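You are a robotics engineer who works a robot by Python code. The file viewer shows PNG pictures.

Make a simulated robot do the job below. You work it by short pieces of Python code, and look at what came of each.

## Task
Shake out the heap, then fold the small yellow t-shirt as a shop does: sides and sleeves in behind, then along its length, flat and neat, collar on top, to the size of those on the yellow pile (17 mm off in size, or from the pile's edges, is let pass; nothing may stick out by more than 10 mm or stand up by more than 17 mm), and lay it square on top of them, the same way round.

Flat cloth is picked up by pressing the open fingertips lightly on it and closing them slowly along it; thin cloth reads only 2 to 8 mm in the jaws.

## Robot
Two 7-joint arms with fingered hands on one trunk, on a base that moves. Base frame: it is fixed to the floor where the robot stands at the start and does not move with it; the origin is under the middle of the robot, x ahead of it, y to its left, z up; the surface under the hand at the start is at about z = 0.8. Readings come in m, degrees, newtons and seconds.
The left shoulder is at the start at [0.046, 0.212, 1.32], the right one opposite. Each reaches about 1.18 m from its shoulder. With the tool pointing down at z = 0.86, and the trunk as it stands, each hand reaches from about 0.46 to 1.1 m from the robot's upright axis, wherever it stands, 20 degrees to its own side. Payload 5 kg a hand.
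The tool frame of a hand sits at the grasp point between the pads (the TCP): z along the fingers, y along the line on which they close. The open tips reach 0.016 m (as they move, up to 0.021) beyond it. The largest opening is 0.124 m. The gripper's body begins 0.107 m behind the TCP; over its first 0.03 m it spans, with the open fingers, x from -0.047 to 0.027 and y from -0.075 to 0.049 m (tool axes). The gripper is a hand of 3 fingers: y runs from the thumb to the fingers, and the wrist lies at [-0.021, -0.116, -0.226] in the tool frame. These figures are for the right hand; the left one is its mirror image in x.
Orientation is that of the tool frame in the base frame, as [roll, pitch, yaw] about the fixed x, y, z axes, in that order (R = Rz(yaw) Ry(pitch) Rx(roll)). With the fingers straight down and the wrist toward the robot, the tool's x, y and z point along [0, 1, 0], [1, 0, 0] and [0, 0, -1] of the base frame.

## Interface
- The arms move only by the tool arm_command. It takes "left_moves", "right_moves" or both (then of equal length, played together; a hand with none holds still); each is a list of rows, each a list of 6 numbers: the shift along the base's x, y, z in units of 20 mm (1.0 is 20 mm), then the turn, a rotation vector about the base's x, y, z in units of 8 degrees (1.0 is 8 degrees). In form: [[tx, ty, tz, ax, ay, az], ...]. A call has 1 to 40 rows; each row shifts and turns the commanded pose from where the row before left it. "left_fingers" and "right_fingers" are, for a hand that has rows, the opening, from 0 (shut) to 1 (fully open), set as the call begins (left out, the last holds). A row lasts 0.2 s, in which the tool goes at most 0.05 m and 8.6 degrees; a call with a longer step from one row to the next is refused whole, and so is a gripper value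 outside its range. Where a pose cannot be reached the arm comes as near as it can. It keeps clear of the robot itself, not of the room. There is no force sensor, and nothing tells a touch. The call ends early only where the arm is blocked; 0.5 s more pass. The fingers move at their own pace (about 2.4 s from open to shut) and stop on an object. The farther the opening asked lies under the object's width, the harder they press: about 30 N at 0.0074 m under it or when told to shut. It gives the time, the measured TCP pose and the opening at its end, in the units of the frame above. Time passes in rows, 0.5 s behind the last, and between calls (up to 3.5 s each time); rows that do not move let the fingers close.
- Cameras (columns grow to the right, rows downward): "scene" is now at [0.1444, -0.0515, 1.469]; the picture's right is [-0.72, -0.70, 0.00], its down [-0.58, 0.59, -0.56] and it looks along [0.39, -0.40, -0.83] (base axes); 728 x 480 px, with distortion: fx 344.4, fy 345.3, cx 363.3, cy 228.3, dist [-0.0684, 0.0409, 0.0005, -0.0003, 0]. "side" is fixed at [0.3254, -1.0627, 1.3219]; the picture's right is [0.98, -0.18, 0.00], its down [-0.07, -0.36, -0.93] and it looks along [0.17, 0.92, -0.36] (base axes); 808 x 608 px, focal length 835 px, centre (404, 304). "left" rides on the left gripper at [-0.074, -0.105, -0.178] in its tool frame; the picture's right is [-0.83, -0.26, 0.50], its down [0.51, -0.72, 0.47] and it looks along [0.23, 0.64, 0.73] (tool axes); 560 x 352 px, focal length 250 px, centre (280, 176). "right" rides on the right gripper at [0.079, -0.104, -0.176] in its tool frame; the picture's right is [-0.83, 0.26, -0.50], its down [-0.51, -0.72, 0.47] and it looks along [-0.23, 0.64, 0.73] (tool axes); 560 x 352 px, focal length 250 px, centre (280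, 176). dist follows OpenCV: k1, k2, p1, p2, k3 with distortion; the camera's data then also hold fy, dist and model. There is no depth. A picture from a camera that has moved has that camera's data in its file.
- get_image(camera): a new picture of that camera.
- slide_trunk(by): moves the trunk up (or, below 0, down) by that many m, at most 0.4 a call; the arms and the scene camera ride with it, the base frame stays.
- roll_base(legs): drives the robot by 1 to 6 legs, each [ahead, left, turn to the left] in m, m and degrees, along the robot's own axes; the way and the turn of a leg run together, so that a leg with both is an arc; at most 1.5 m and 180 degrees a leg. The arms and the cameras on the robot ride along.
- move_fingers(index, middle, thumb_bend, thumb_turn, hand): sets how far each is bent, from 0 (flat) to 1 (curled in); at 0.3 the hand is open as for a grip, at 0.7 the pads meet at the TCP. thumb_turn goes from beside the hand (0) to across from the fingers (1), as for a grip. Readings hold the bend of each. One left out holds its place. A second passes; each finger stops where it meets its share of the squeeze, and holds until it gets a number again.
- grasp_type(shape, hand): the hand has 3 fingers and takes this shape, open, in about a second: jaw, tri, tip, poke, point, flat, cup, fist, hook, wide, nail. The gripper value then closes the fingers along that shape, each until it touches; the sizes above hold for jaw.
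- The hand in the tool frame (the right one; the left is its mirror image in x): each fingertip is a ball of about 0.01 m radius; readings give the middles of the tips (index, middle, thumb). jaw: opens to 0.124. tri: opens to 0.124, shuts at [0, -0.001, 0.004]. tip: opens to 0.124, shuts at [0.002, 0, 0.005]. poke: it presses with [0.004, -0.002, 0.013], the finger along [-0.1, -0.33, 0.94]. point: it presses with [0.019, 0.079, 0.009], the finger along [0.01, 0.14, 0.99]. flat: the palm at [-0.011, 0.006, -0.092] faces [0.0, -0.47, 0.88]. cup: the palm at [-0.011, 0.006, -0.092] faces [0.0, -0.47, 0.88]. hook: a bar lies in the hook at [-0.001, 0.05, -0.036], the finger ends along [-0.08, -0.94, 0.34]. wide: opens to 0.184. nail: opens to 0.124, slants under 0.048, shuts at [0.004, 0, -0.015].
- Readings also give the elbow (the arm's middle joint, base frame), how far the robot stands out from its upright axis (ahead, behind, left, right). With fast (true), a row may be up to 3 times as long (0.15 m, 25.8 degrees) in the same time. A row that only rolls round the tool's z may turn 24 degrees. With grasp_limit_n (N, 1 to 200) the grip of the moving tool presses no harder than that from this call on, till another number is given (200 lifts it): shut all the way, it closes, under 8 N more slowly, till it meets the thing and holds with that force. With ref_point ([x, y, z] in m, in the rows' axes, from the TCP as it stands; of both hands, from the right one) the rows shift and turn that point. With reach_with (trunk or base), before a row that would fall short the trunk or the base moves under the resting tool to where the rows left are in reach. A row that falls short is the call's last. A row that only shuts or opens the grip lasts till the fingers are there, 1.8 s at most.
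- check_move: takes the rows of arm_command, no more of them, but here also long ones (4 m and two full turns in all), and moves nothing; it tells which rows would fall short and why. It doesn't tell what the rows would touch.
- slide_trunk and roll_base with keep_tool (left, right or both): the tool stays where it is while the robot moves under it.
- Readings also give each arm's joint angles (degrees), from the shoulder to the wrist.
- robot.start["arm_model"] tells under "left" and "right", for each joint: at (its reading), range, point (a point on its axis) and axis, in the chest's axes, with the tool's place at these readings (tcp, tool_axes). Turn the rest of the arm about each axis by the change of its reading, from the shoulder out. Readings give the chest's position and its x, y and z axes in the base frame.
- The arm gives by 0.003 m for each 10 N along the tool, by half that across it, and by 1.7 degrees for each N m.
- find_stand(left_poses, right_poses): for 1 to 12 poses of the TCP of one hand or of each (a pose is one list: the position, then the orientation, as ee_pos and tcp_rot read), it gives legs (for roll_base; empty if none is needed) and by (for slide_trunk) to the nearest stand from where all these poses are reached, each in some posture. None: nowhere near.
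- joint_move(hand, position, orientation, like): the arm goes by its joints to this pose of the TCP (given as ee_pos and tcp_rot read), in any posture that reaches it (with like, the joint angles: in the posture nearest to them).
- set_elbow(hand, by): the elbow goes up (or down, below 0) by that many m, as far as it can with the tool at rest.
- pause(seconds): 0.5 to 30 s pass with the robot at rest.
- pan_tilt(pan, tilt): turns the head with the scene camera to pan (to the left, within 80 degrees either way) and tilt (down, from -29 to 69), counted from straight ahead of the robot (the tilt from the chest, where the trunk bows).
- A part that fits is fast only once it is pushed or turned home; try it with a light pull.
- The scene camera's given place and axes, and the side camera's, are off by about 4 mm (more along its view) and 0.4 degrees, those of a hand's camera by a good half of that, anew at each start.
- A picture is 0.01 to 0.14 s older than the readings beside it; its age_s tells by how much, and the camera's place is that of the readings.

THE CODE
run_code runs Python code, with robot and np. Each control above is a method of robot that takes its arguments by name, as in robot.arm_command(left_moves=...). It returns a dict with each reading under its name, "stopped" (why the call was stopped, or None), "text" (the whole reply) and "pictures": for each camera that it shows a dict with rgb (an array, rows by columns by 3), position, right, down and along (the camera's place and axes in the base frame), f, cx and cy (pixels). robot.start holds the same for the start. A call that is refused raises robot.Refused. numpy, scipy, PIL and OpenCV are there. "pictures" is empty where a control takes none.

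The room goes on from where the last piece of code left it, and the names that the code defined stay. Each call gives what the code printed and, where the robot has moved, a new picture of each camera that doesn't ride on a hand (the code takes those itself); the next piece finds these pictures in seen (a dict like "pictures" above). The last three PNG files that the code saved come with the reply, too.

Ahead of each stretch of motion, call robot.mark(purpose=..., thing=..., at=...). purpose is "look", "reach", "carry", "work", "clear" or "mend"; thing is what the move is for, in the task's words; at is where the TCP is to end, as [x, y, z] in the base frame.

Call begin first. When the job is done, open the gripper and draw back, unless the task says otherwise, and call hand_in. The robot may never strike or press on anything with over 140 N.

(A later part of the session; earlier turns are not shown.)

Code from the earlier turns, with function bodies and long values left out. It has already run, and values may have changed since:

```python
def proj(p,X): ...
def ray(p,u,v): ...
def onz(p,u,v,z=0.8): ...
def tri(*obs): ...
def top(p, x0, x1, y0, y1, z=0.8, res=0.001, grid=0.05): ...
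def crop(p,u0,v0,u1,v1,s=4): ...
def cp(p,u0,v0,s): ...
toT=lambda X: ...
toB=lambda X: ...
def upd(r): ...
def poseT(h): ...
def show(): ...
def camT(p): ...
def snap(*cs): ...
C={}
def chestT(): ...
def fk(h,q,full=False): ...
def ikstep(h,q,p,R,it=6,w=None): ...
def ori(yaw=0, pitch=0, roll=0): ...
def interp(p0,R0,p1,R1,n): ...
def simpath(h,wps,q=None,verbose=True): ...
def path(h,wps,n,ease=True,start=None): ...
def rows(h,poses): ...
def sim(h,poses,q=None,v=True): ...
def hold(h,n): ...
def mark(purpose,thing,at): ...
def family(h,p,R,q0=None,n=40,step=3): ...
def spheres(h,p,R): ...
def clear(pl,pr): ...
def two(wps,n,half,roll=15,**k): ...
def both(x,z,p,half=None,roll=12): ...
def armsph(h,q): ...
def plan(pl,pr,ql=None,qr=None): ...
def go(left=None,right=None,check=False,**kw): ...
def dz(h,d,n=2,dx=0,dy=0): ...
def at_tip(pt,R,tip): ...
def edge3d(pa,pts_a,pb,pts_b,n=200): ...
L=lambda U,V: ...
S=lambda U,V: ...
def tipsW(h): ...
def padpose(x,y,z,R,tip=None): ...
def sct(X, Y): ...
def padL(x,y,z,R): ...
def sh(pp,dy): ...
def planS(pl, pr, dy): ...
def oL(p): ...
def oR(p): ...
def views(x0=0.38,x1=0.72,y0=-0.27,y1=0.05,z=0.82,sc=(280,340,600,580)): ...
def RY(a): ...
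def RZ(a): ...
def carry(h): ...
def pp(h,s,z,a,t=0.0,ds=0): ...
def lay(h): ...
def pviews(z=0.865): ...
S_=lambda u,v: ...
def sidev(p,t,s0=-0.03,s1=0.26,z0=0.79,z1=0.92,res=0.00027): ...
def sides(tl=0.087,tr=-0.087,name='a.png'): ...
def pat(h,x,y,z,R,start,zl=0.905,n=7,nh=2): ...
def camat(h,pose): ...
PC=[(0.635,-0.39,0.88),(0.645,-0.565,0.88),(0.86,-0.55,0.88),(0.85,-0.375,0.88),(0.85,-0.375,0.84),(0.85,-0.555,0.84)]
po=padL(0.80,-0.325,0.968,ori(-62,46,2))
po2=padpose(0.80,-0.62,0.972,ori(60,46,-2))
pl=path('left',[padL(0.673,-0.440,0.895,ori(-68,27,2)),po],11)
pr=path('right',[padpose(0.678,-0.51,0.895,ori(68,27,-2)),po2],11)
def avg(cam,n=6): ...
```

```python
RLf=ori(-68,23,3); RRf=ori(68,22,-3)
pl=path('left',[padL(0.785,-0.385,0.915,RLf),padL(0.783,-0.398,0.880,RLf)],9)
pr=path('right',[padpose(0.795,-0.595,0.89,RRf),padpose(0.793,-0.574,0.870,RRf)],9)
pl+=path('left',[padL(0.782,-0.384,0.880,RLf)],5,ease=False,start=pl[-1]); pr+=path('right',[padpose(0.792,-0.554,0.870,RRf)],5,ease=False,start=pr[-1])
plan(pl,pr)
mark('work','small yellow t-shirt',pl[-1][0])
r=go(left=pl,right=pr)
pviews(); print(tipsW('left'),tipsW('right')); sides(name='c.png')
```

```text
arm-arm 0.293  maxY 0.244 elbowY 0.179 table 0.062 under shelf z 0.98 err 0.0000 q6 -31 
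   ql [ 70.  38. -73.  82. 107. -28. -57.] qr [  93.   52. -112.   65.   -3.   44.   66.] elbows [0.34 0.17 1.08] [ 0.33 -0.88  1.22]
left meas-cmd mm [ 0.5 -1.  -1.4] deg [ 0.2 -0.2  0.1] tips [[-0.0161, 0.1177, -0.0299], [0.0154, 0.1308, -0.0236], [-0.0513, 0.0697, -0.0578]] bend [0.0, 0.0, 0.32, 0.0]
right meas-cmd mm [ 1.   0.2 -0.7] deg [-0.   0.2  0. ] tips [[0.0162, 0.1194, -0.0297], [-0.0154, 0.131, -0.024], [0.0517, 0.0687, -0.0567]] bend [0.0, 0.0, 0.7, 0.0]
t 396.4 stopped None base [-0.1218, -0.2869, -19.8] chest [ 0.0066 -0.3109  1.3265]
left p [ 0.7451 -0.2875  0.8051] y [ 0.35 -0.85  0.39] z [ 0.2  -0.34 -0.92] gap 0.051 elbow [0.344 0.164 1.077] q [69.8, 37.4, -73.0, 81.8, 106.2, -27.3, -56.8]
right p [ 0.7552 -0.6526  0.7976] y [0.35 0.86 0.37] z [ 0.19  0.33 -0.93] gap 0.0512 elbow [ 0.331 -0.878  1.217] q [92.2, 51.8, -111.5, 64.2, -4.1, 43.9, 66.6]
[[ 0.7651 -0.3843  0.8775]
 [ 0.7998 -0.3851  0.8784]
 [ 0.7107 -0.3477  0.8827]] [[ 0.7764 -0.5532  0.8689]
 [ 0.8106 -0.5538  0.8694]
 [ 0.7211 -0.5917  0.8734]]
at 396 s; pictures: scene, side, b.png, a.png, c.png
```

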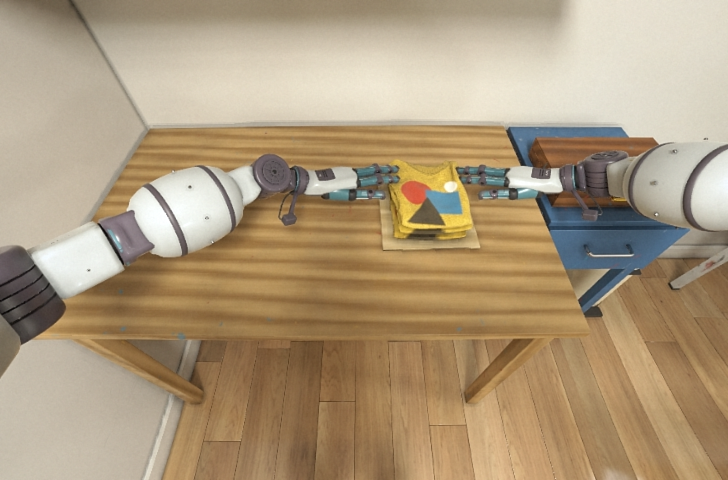

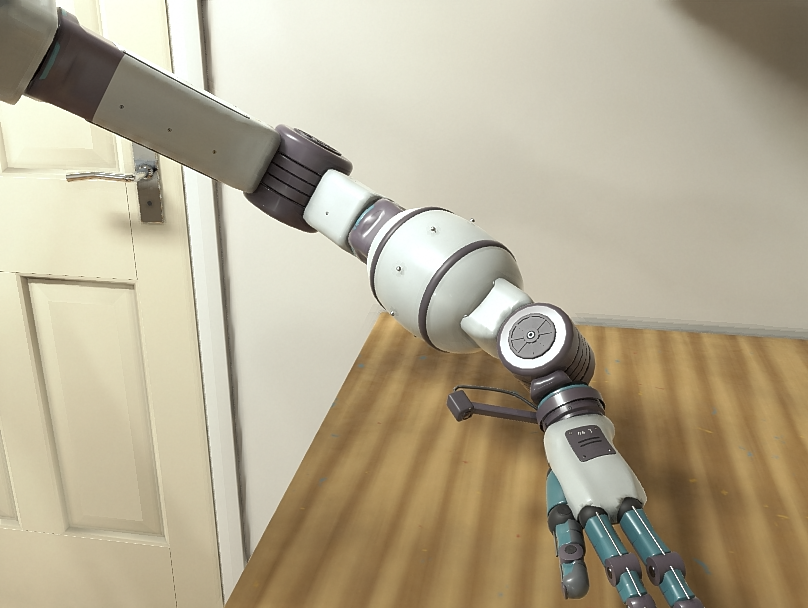

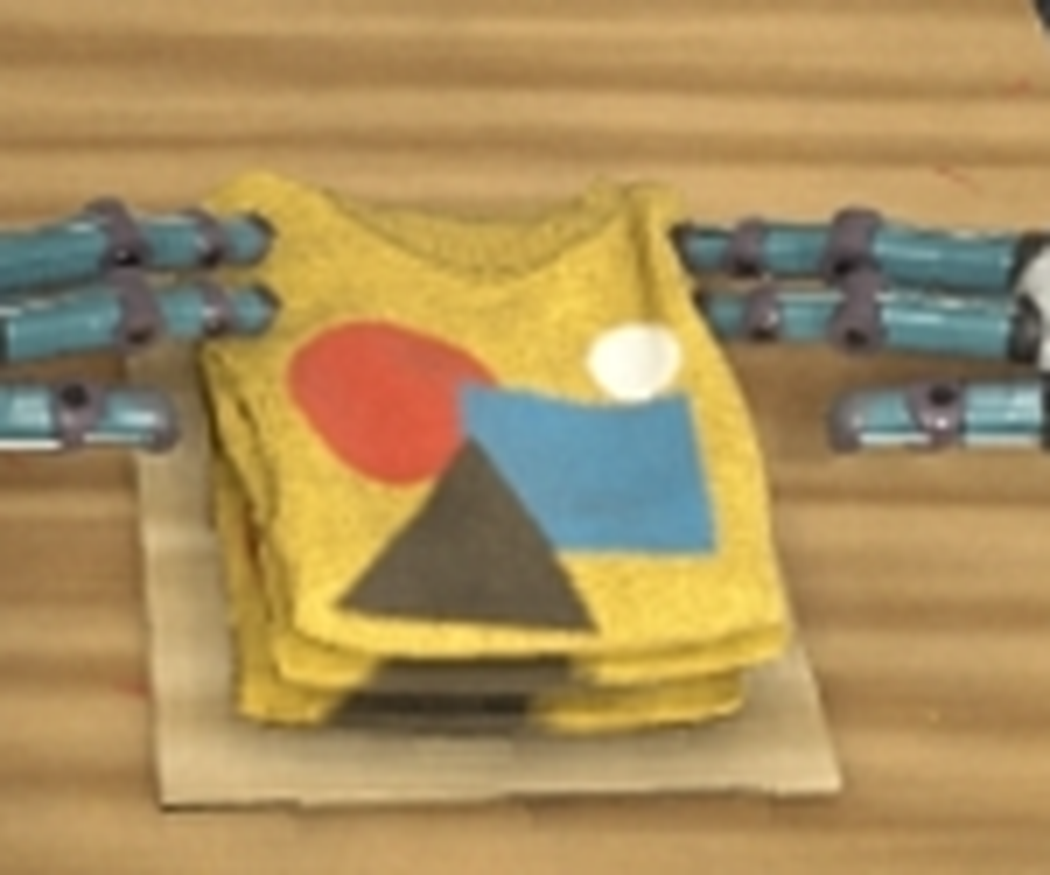

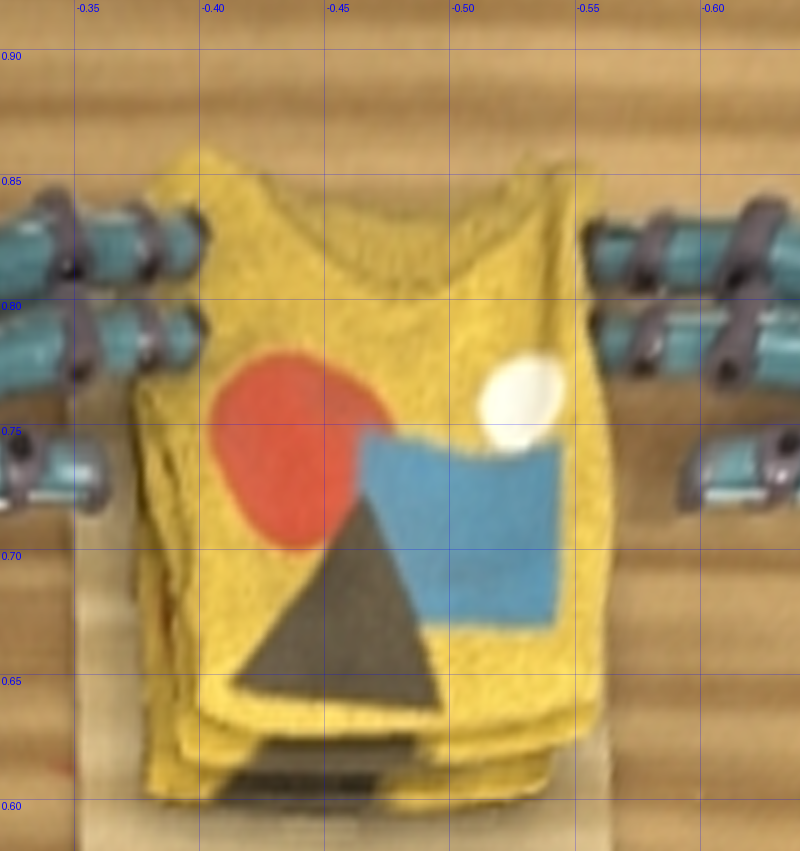

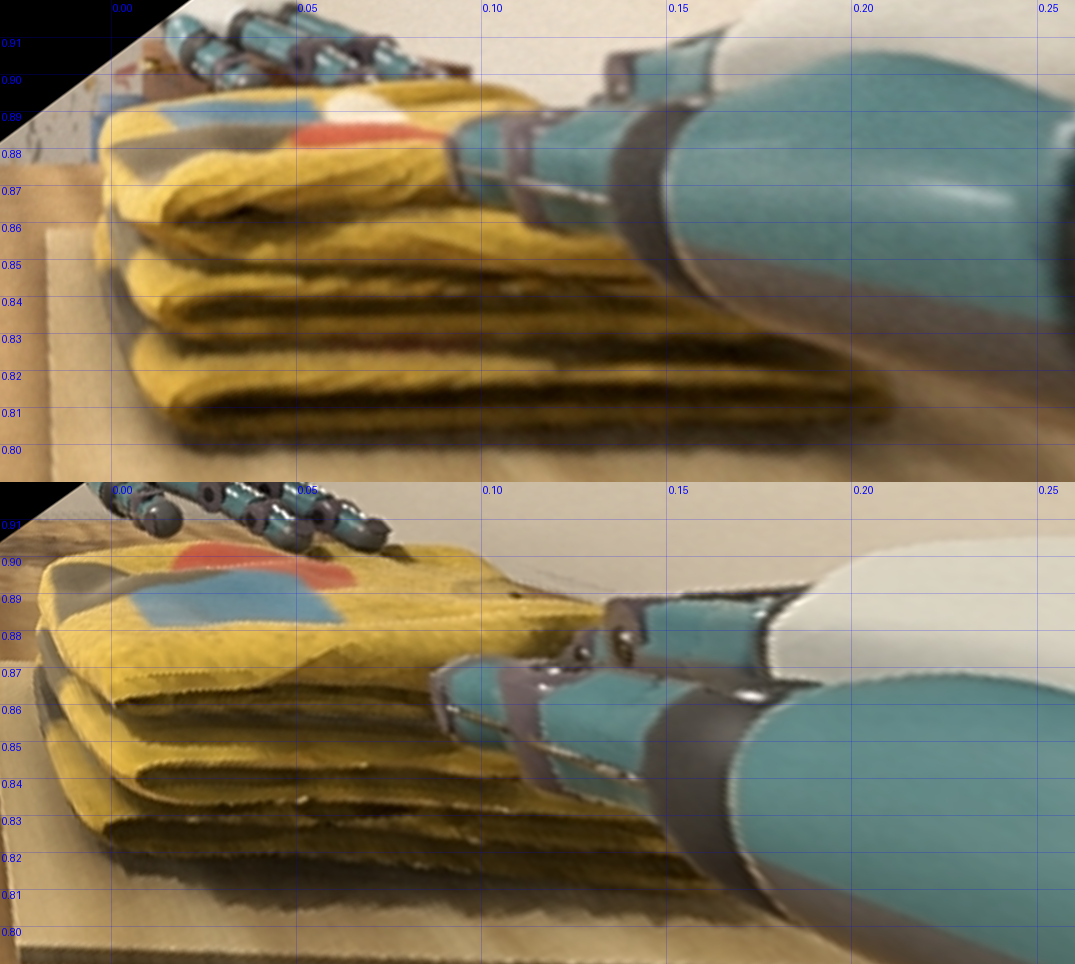

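```python
RLp=ori(-68,24,2); RRp=ori(68,24,-2)
pl=path('left',[padL(0.775,-0.388,0.897,RLp),padL(0.745,-0.405,0.905,RLp),padL(0.724,-0.418,0.892,RLp),padL(0.723,-0.420,0.856,RLp)],10)
pr=path('right',[padpose(0.785,-0.575,0.880,RRf),padpose(0.755,-0.555,0.903,RRp),padpose(0.712,-0.527,0.892,RRp),padpose(0.710,-0.525,0.859,RRp)],10)
pl+=[pl[-1]]*8; pr+=[pr[-1]]*8
plan(pl,pr)
mark('work','small yellow t-shirt',pl[-1][0])
r=go(left=pl,right=pr)
pviews(); print(tipsW('left'),tipsW('right')); sides(name='c.png')
```

```text
arm-arm 0.227  maxY 0.250 elbowY 0.185 table 0.042 under shelf z 0.93 err 0.0000 q6 -28 
   ql [ 68.  38. -77.  88. 101. -21. -50.] qr [  89.   59. -110.   80.   -3.   36.   62.] elbows [0.33 0.17 1.07] [ 0.28 -0.92  1.22]
left meas-cmd mm [ 0.6 -1.5  2.2] deg [-0.7 -0.6  0.3] tips [[-0.016, 0.1203, -0.0314], [0.0151, 0.1325, -0.0271], [-0.0513, 0.0697, -0.0578]] bend [0.0, 0.0, 0.32, 0.0]
right meas-cmd mm [0.8 0.1 2.1] deg [ 1.1 -0.3 -0.4] tips [[0.0159, 0.1207, -0.0333], [-0.0165, 0.1322, -0.0265], [0.0517, 0.0687, -0.0567]] bend [0.0, 0.0, 0.7, 0.0]
t 400.0 stopped None base [-0.1218, -0.2869, -19.8] chest [ 0.0057 -0.3108  1.3262]
left p [ 0.6863 -0.3254  0.7829] y [ 0.34 -0.84  0.42] z [ 0.2  -0.37 -0.91] gap 0.0515 elbow [0.328 0.171 1.063] q [67.1, 38.4, -76.6, 88.5, 101.4, -20.4, -51.3]
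right p [ 0.6735 -0.6211  0.7858] y [0.35 0.84 0.43] z [ 0.19  0.38 -0.9 ] gap 0.0523 elbow [ 0.279 -0.916  1.216] q [88.9, 59.3, -110.2, 79.3, -0.7, 36.8, 60.6]
[[ 0.7065 -0.421   0.8614]
 [ 0.7401 -0.4207  0.8638]
 [ 0.6516 -0.3824  0.8627]] [[ 0.6943 -0.5266  0.8668]
 [ 0.7293 -0.5272  0.8665]
 [ 0.6389 -0.5648  0.8648]]
at 400 s; pictures: scene, side, b.png, a.png, c.png
```

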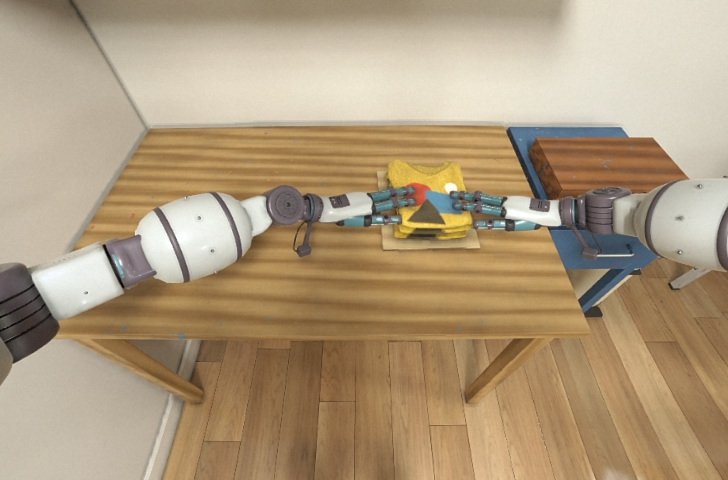

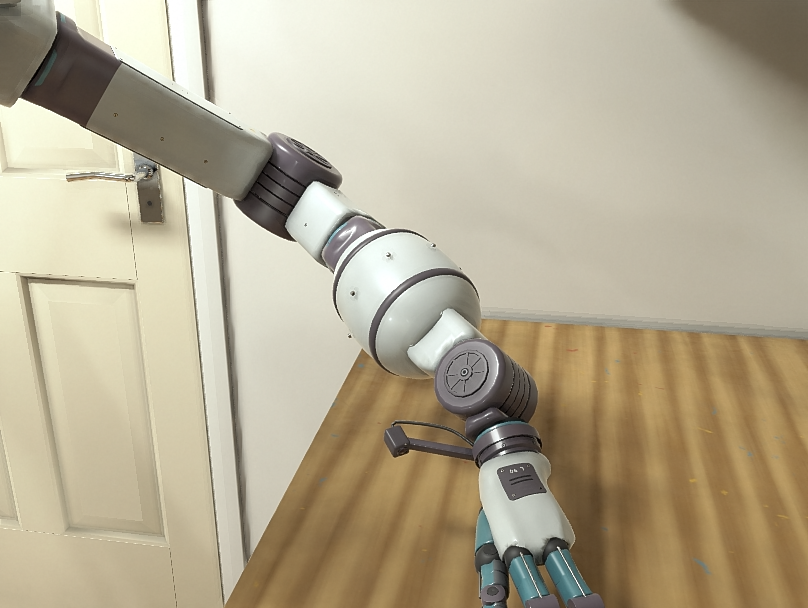

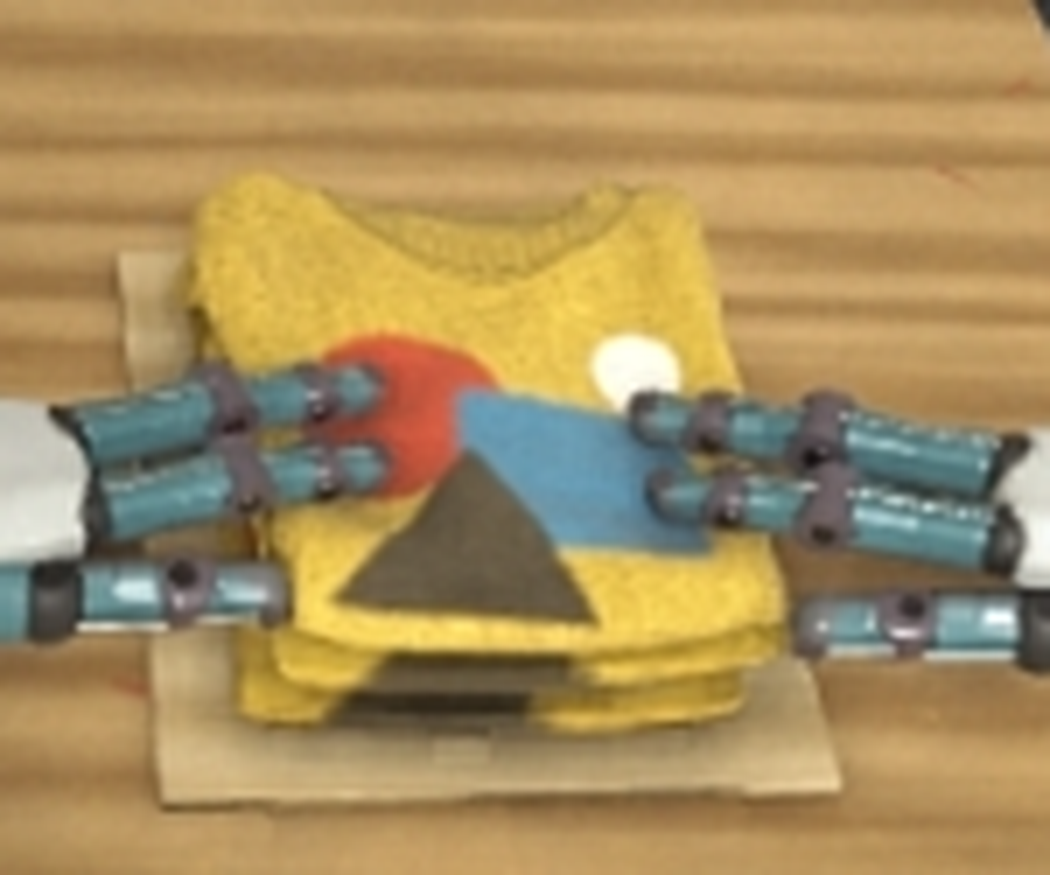

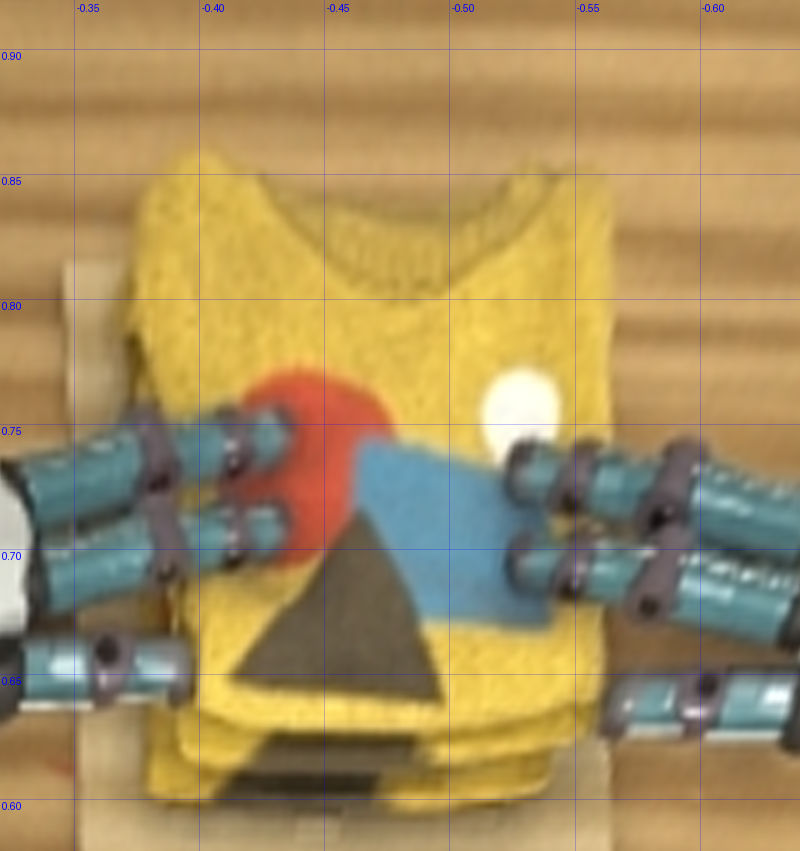

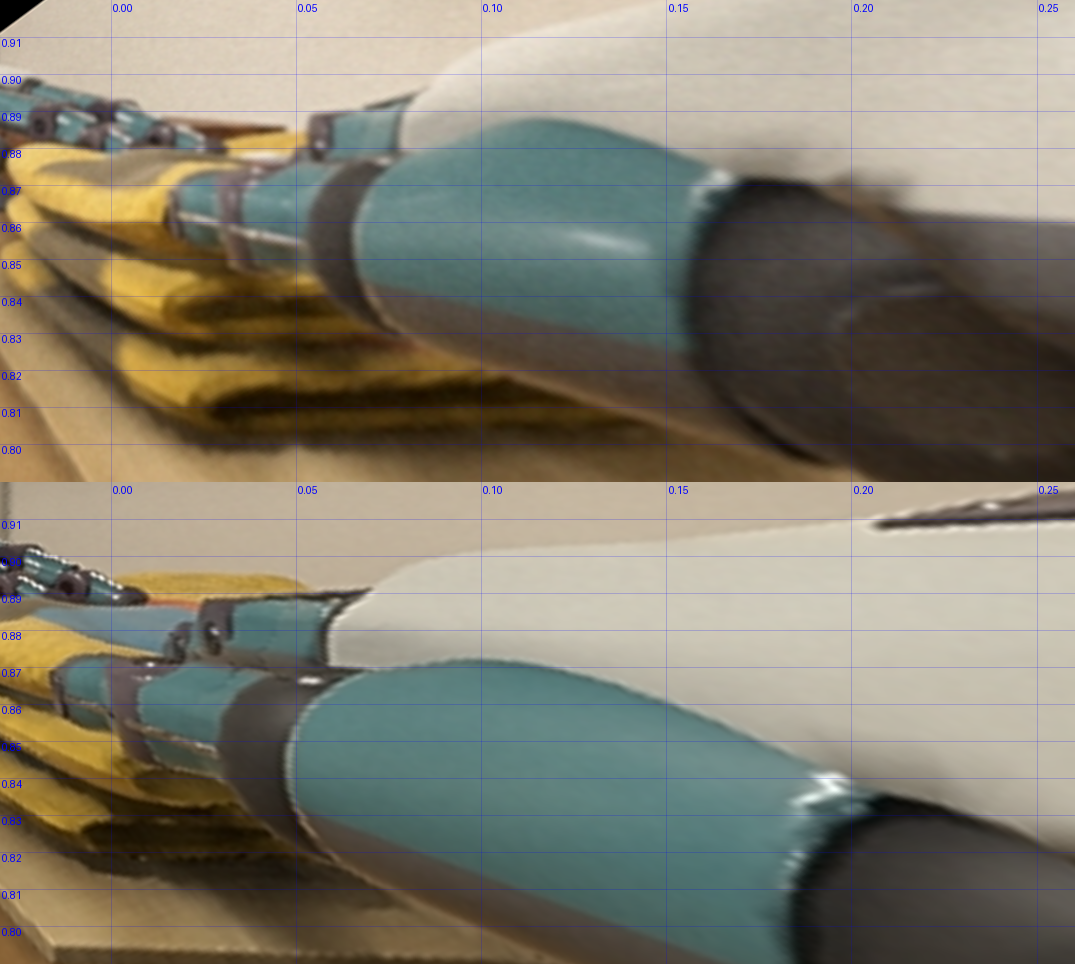

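```python
RLf=ori(-68,22,3)
mark('work','small yellow t-shirt',padL(0.812,-0.379,0.856,RLf)[0])
pl=path('left',[padL(0.726,-0.415,0.888,RLp),padL(0.77,-0.365,0.897,RLf),padL(0.808,-0.337,0.875,RLf),padL(0.812,-0.342,0.856,RLf)],11)
pl+=path('left',[padL(0.811,-0.379,0.856,RLf)],5,start=pl[-1]); pl+=[pl[-1]]*2
pr=dz('right',0.003,1); pr+=[pr[-1]]*(len(pl)-1)
plan(pl,pr)
r=go(left=pl,right=pr)
snap('scene'); top(C['scene'],0.58,0.92,-0.64,-0.32,0.865,0.0004).save('d.png')
po=padL(0.80,-0.325,0.968,ori(-62,46,2)); po2=padpose(0.80,-0.62,0.972,ori(60,46,-2))
pl=path('left',[padL(0.811,-0.345,0.857,RLf),padL(0.81,-0.33,0.88,ori(-67,26,3)),po],12); pr=path('right',[padpose(0.712,-0.528,0.895,ori(68,27,-2)),po2],12); plan(pl,pr)
mark('clear','small yellow t-shirt',po[0])
r=go(left=pl,right=pr)
for c in ('scene','left','right'): avg(c,4)
top(C['scene'],0.58,0.92,-0.64,-0.32,0.865,0.0004).save('a.png'); sides(name='c.png')
```

```text
arm-arm 0.228  maxY 0.254 elbowY 0.189 table 0.048 under shelf z 1.04 err 0.0000 q6 -33 
   ql [ 69.  34. -71.  74. 110. -31. -63.] qr [  90.   59. -111.   80.   -2.   36.   62.] elbows [0.35 0.14 1.07] [ 0.28 -0.92  1.22]
left meas-cmd mm [ 0.4 -1.1 -0.1] deg [-0.1 -0.3  0.2] tips [[-0.0155, 0.1182, -0.0304], [0.0148, 0.132, -0.0237], [-0.0513, 0.0697, -0.0578]] bend [0.0, 0.0, 0.32, 0.0]
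right meas-cmd mm [1.4 0.2 1.5] deg [ 0.7 -0.3 -0.4] tips [[0.016, 0.1206, -0.0322], [-0.0152, 0.1332, -0.0257], [0.0517, 0.0687, -0.0567]] bend [0.0, 0.0, 0.7, 0.0]
t 403.7 stopped None base [-0.1218, -0.2869, -19.8] chest [ 0.0059 -0.311   1.327 ]
left p [ 0.7736 -0.2814  0.7842] y [ 0.35 -0.86  0.38] z [ 0.19 -0.33 -0.92] gap 0.0512 elbow [0.355 0.14  1.066] q [69.2, 33.9, -71.1, 74.1, 110.1, -30.3, -63.6]
right p [ 0.6741 -0.621   0.7882] y [0.35 0.84 0.42] z [ 0.19  0.37 -0.91] gap 0.0517 elbow [ 0.28  -0.916  1.219] q [89.4, 59.3, -110.6, 79.5, -1.2, 36.5, 61.1]
arm-arm 0.293  maxY 0.236 elbowY 0.171 table 0.048 under shelf z 1.02 err 0.0000 q6 -33 
   ql [ 52.  34. -46.  80. 131. -31. -89.] qr [ 81.  56. -96.  61.  17.  55.  53.] elbows [0.27 0.15 0.99] [ 0.29 -0.9   1.18]
left meas-cmd mm [ 1.4 -0.4 -0.5] deg [ 0.1 -0.2  0.1] tips [[-0.0155, 0.1182, -0.0304], [0.0148, 0.132, -0.0237], [-0.0513, 0.0697, -0.0578]] bend [0.0, 0.0, 0.32, 0.0]
right meas-cmd mm [ 0.9 -0.4 -0.2] deg [0.1 0.3 0. ] tips [[0.016, 0.1196, -0.03], [-0.0151, 0.1306, -0.0239], [0.0517, 0.0687, -0.0567]] bend [0.0, 0.0, 0.7, 0.0]
t 406.6 stopped None base [-0.1218, -0.2869, -19.8] chest [ 0.0068 -0.3113  1.3258]
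left p [ 0.771  -0.2652  0.859 ] y [ 0.32 -0.61  0.72] z [ 0.37 -0.62 -0.69] gap 0.051 elbow [0.273 0.146 0.989] q [51.9, 33.9, -45.5, 79.9, 129.4, -31.3, -88.1]
right p [ 0.7684 -0.6795  0.8633] y [0.35 0.6  0.72] z [ 0.39  0.61 -0.7 ] gap 0.0512 elbow [ 0.288 -0.9    1.18 ] q [81.3, 56.0, -96.9, 61.2, 16.7, 55.0, 52.9]
at 407 s; pictures: scene, side, d.png, a.png, c.png
```

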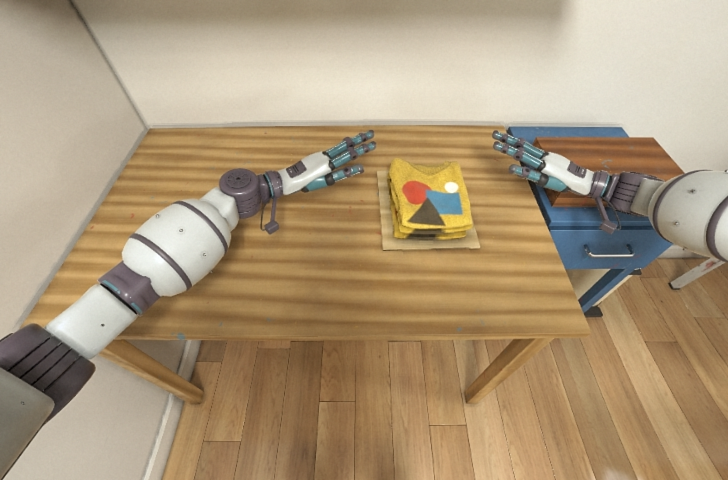

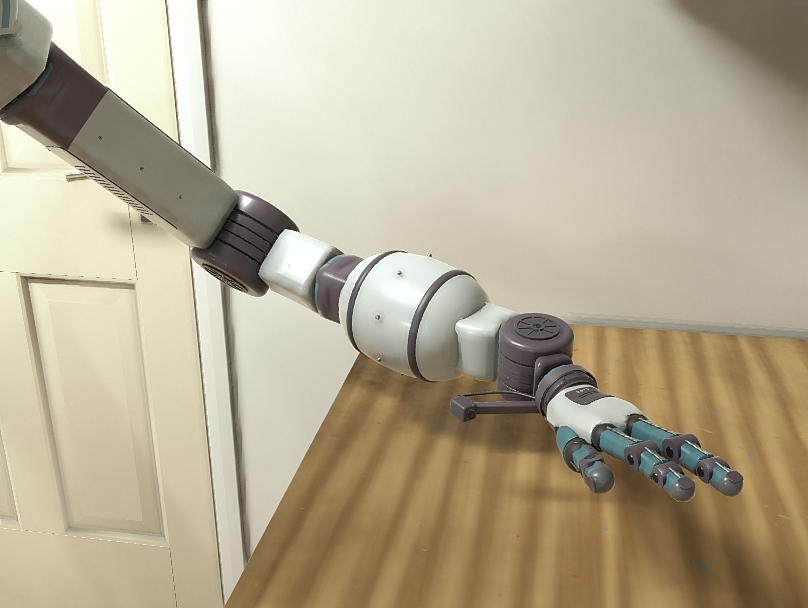

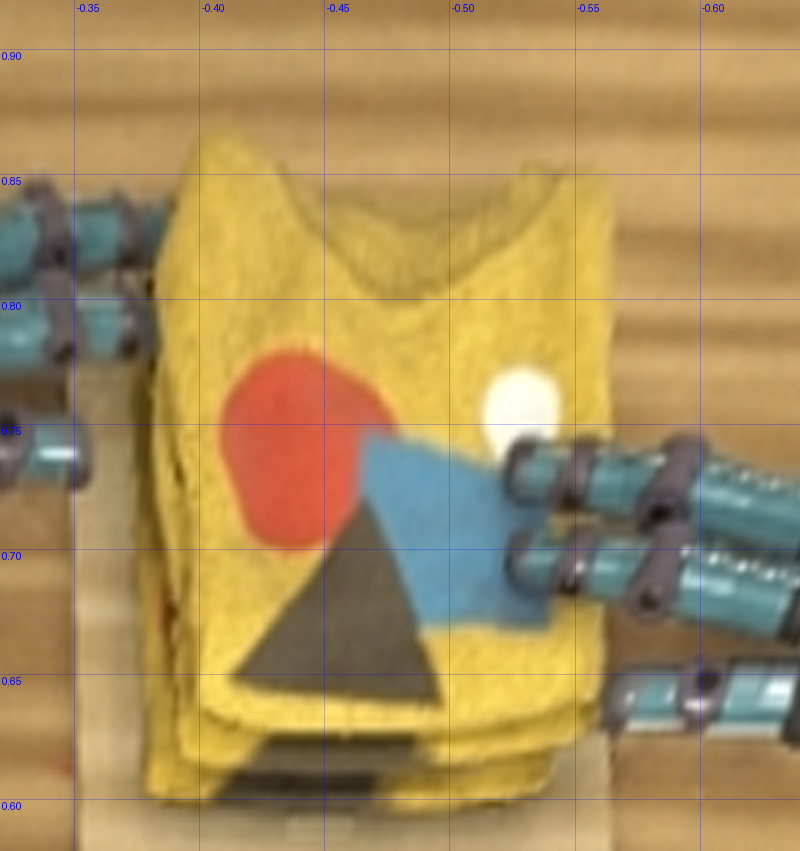

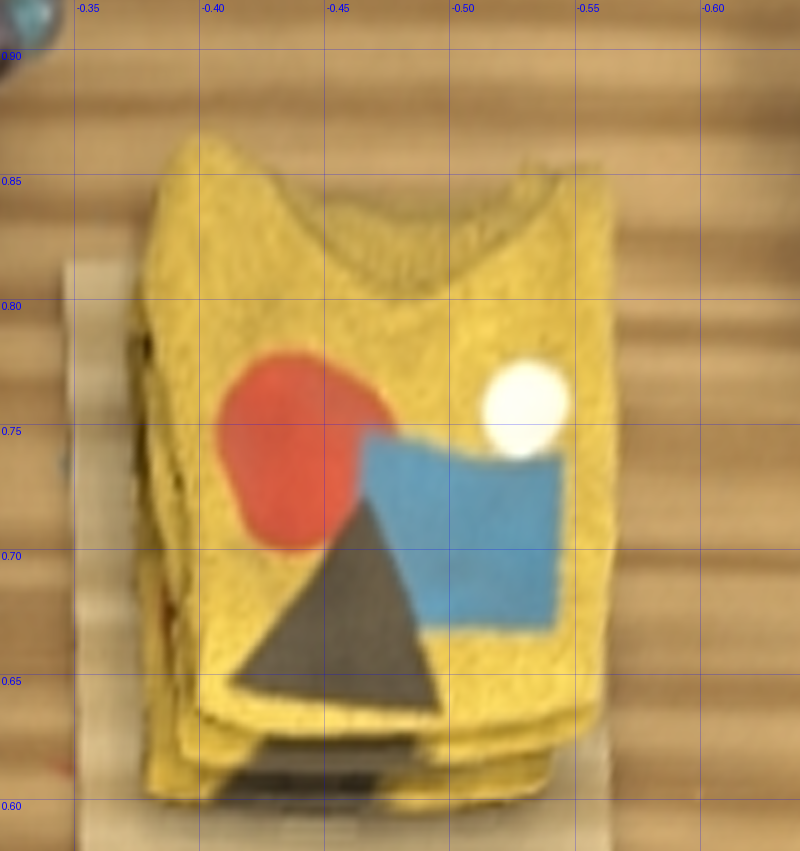

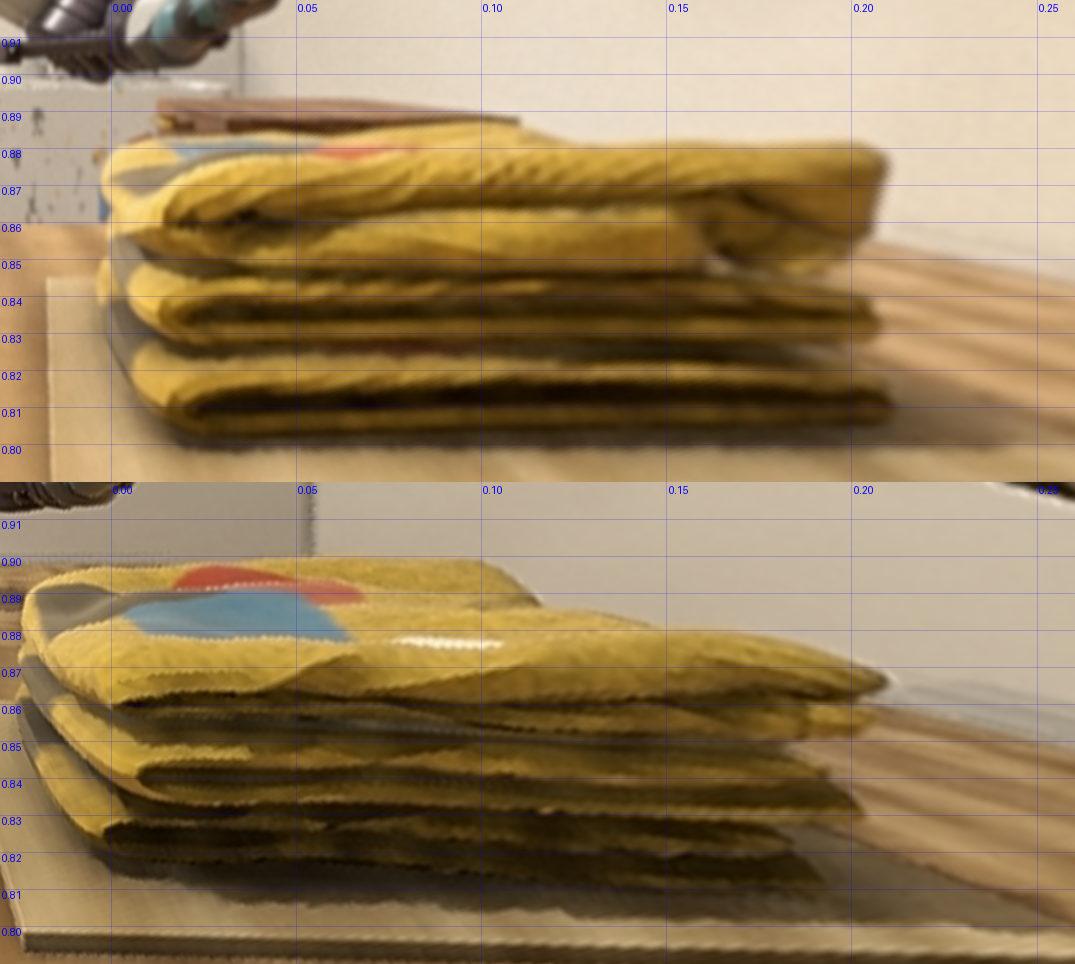

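```python
RRp=ori(68,23,-2); RLs=ori(-60,18,4); RLe=ori(-65,18,4)
pr=path('right',[padpose(0.70,-0.49,0.93,ori(66,28,-2)),padpose(0.668,-0.437,0.89,RRp),padpose(0.668,-0.435,0.859,RRp)],12)
pl=path('left',[padL(0.74,-0.365,0.925,ori(-60,26,3)),padL(0.717,-0.392,0.895,RLs),padL(0.716,-0.393,0.872,RLs)],12)
pl+=path('left',[padL(0.716,-0.393,0.859,RLs)],3,start=pl[-1]); pr+=[pr[-1]]*3
plan(pl,pr)
mark('work','small yellow t-shirt',padL(0.812,-0.382,0.859,RLe)[0])
r=go(left=pl,right=pr)
pviews(); print(tipsW('left'),tipsW('right'))
```

```text
arm-arm 0.162  maxY 0.290 elbowY 0.225 table 0.048 under shelf z 0.95 err 0.0021 q6 -29 
   ql [ 74.  44. -87.  99.  55. -19.   3.] qr [  91.   59. -113.   93.   -3.   23.   63.] elbows [0.33 0.21 1.11] [ 0.28 -0.92  1.22]
left meas-cmd mm [ 0.3 -0.6  0.5] deg [-0.5 -0.5  0. ] tips [[-0.016, 0.119, -0.031], [0.0148, 0.1313, -0.0252], [-0.0513, 0.0697, -0.0578]] bend [0.0, 0.0, 0.32, 0.0]
right meas-cmd mm [ 1.1 -0.1  1.7] deg [ 0.9 -0.3 -0.1] tips [[0.0155, 0.1193, -0.032], [-0.0165, 0.1341, -0.027], [0.0517, 0.0687, -0.0567]] bend [0.0, 0.0, 0.7, 0.0]
t 410.2 stopped None base [-0.1218, -0.2869, -19.8] chest [ 0.006  -0.3108  1.3261]
left p [ 0.6631 -0.2967  0.7954] y [ 0.47 -0.82  0.32] z [ 0.22 -0.24 -0.94] gap 0.0512 elbow [0.324 0.205 1.099] q [71.5, 43.6, -83.3, 99.1, 55.9, -19.9, 0.2]
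right p [ 0.6313 -0.5324  0.7872] y [0.34 0.85 0.41] z [ 0.18  0.36 -0.91] gap 0.0517 elbow [ 0.278 -0.917  1.216] q [88.9, 59.4, -110.5, 92.4, -3.4, 23.4, 62.6]
[[ 0.6988 -0.3953  0.8616]
 [ 0.7322 -0.3908  0.8622]
 [ 0.6395 -0.3667  0.8687]] [[ 0.6521 -0.4371  0.8644]
 [ 0.6876 -0.4352  0.8669]
 [ 0.5968 -0.4748  0.8653]]
at 410 s; pictures: scene, side, b.png, c.png, a.png
```

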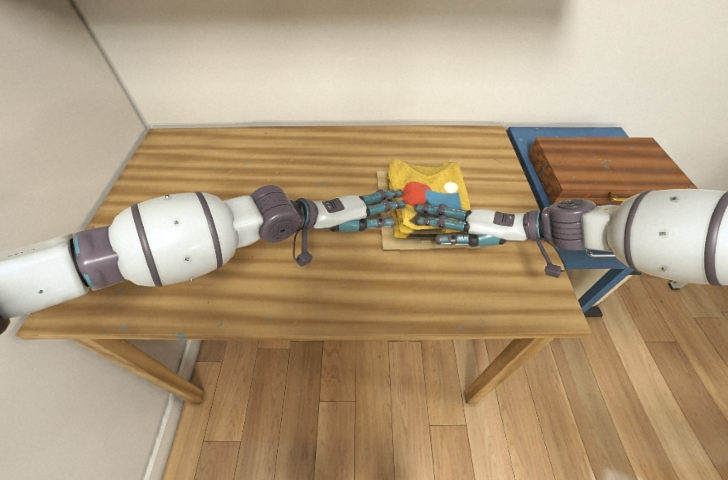

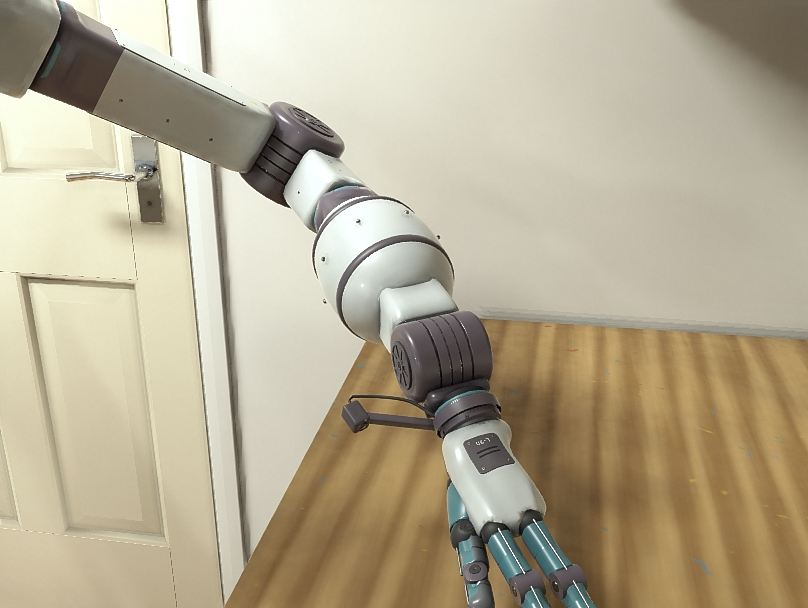

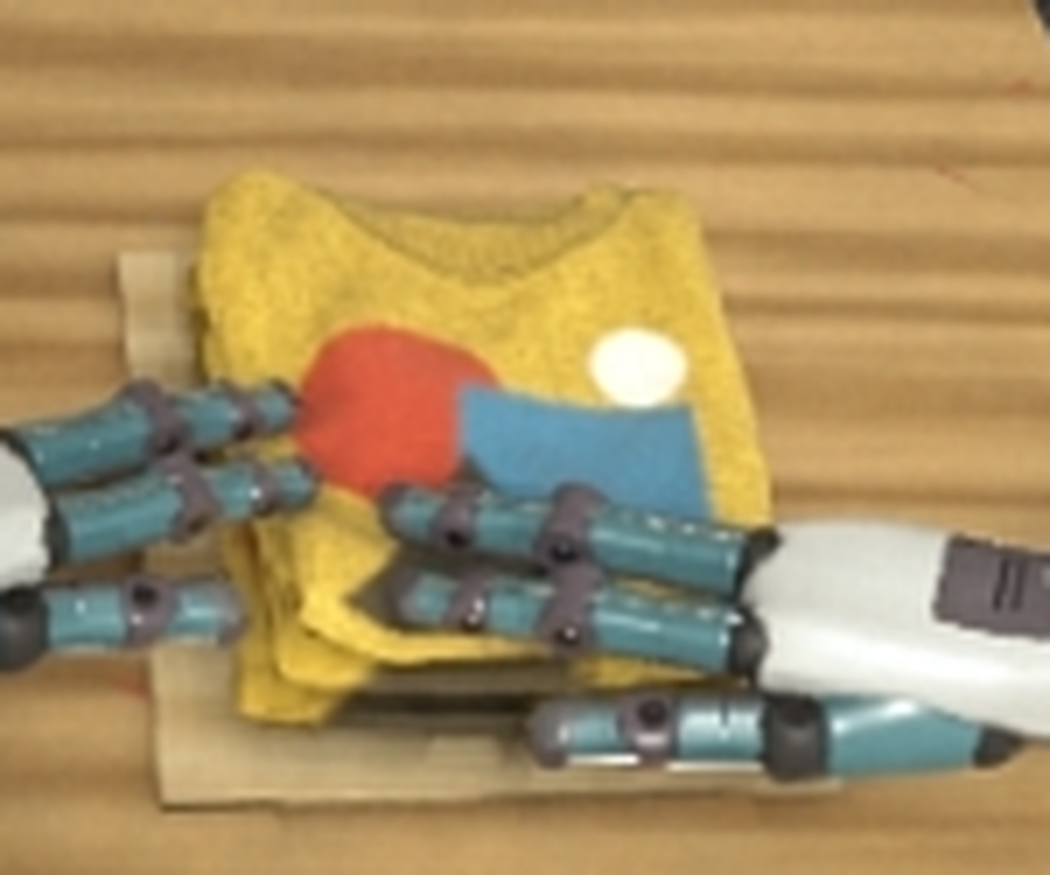

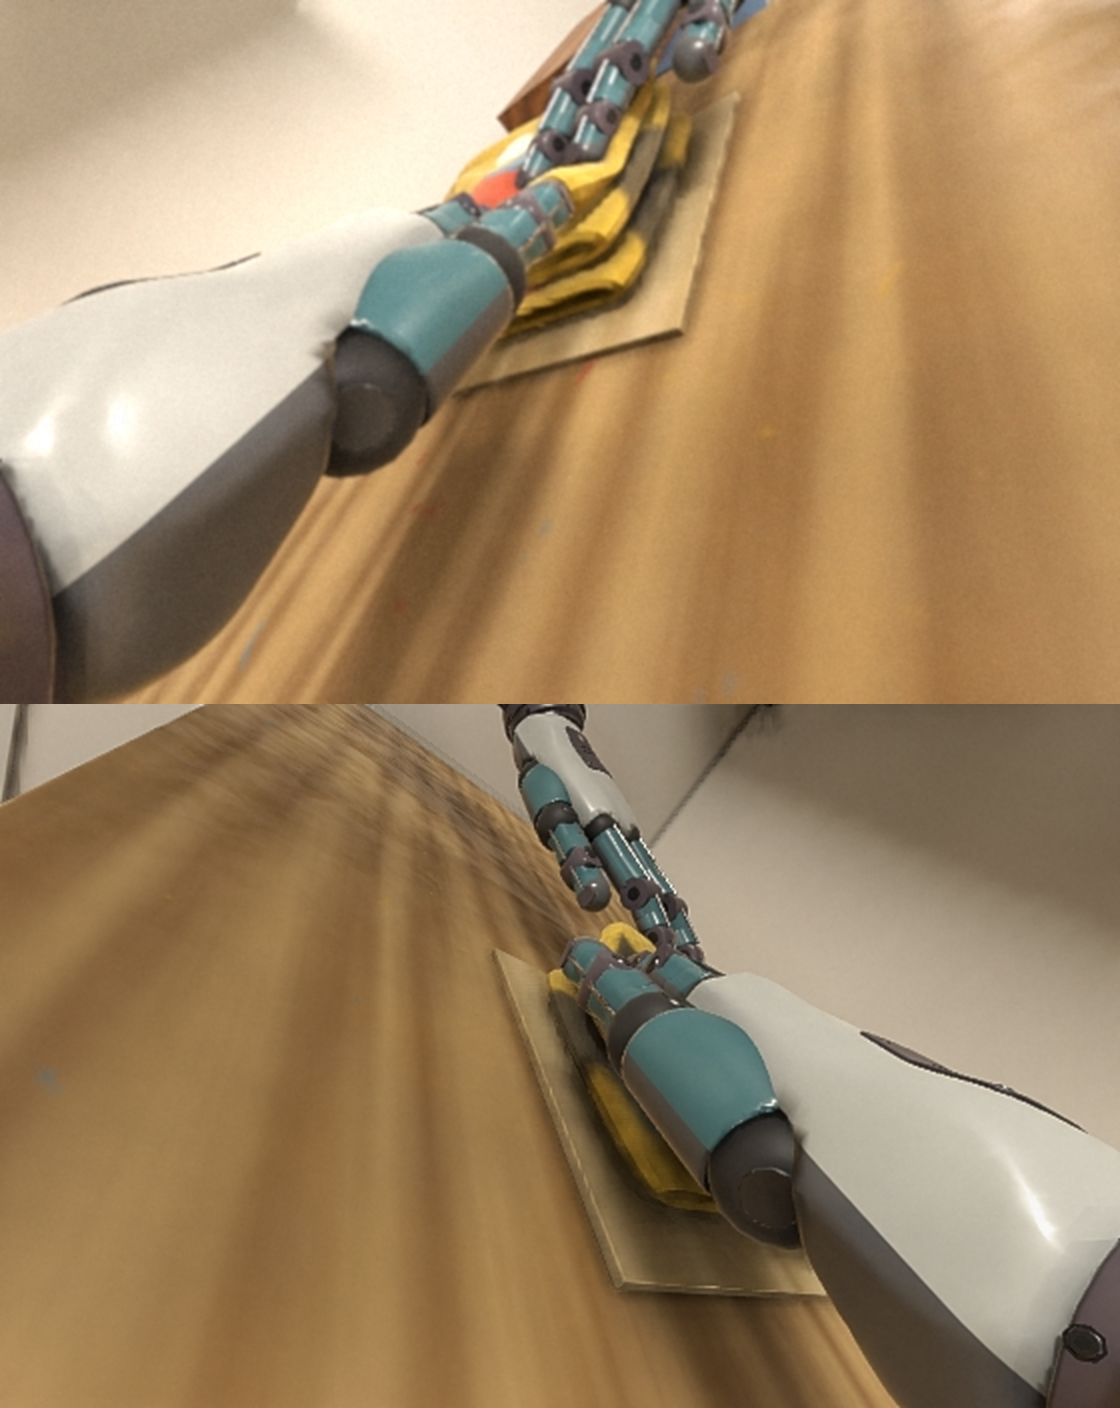

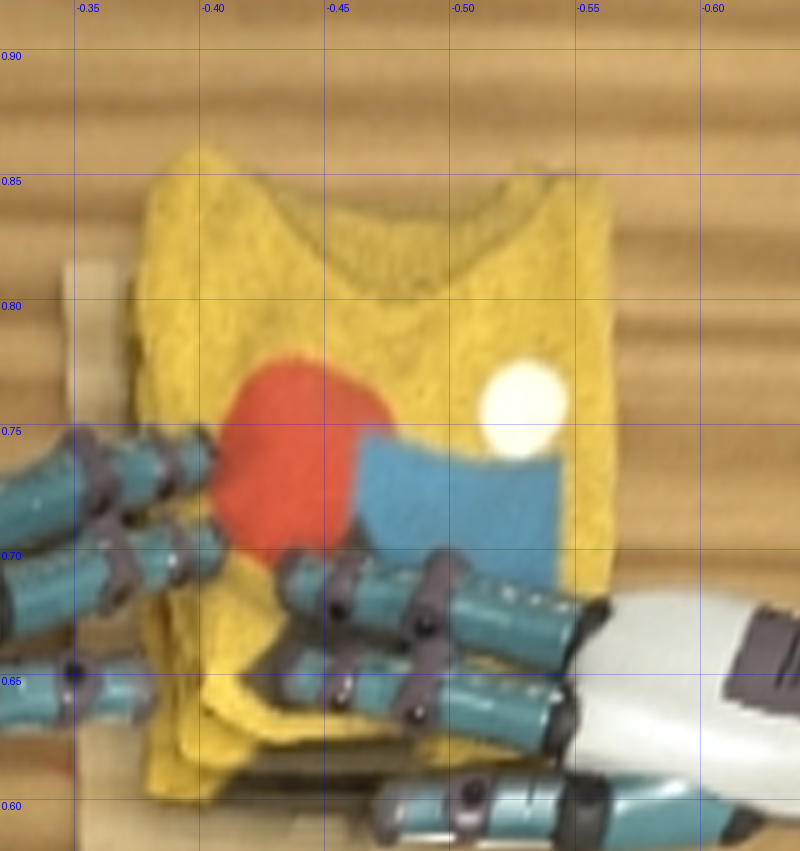

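```python
pl=path('left',[padL(0.76,-0.385,0.8595,ori(-62,18,4)),padL(0.808,-0.381,0.860,RLe)],11)
pr=hold('right',11)
r=go(left=pl,right=pr)
pviews(); print(tipsW('left'),tipsW('right')); sides(name='c.png')
```

```text
left meas-cmd mm [-0.4 -1.4  0.9] deg [-0.3 -0.7  0. ] tips [[-0.017, 0.1191, -0.031], [0.0148, 0.1313, -0.0252], [-0.0513, 0.0697, -0.0578]] bend [0.0, 0.0, 0.32, 0.0]
right meas-cmd mm [ 1.2 -0.   1.8] deg [ 0.8 -0.3 -0.1] tips [[0.0155, 0.1193, -0.032], [-0.0163, 0.1337, -0.0279], [0.0517, 0.0687, -0.0567]] bend [0.0, 0.0, 0.7, 0.0]
t 413.0 stopped None base [-0.1218, -0.2869, -19.8] chest [ 0.0057 -0.3108  1.3265]
left p [ 0.7631 -0.2812  0.7968] y [ 0.4  -0.86  0.32] z [ 0.21 -0.25 -0.95] gap 0.051 elbow [0.377 0.16  1.123] q [78.9, 37.1, -86.5, 80.3, 104.8, -21.1, -48.0]
right p [ 0.6314 -0.5324  0.7873] y [0.34 0.85 0.4 ] z [ 0.18  0.36 -0.91] gap 0.0517 elbow [ 0.279 -0.917  1.216] q [88.9, 59.3, -110.6, 92.4, -3.5, 23.4, 62.7]
[[ 0.789  -0.3833  0.8627]
 [ 0.8235 -0.3812  0.8635]
 [ 0.7331 -0.3492  0.8697]] [[ 0.6523 -0.4369  0.8644]
 [ 0.6872 -0.4356  0.8674]
 [ 0.597  -0.4746  0.8653]]
at 413 s; pictures: scene, side, b.png, a.png, c.png
```

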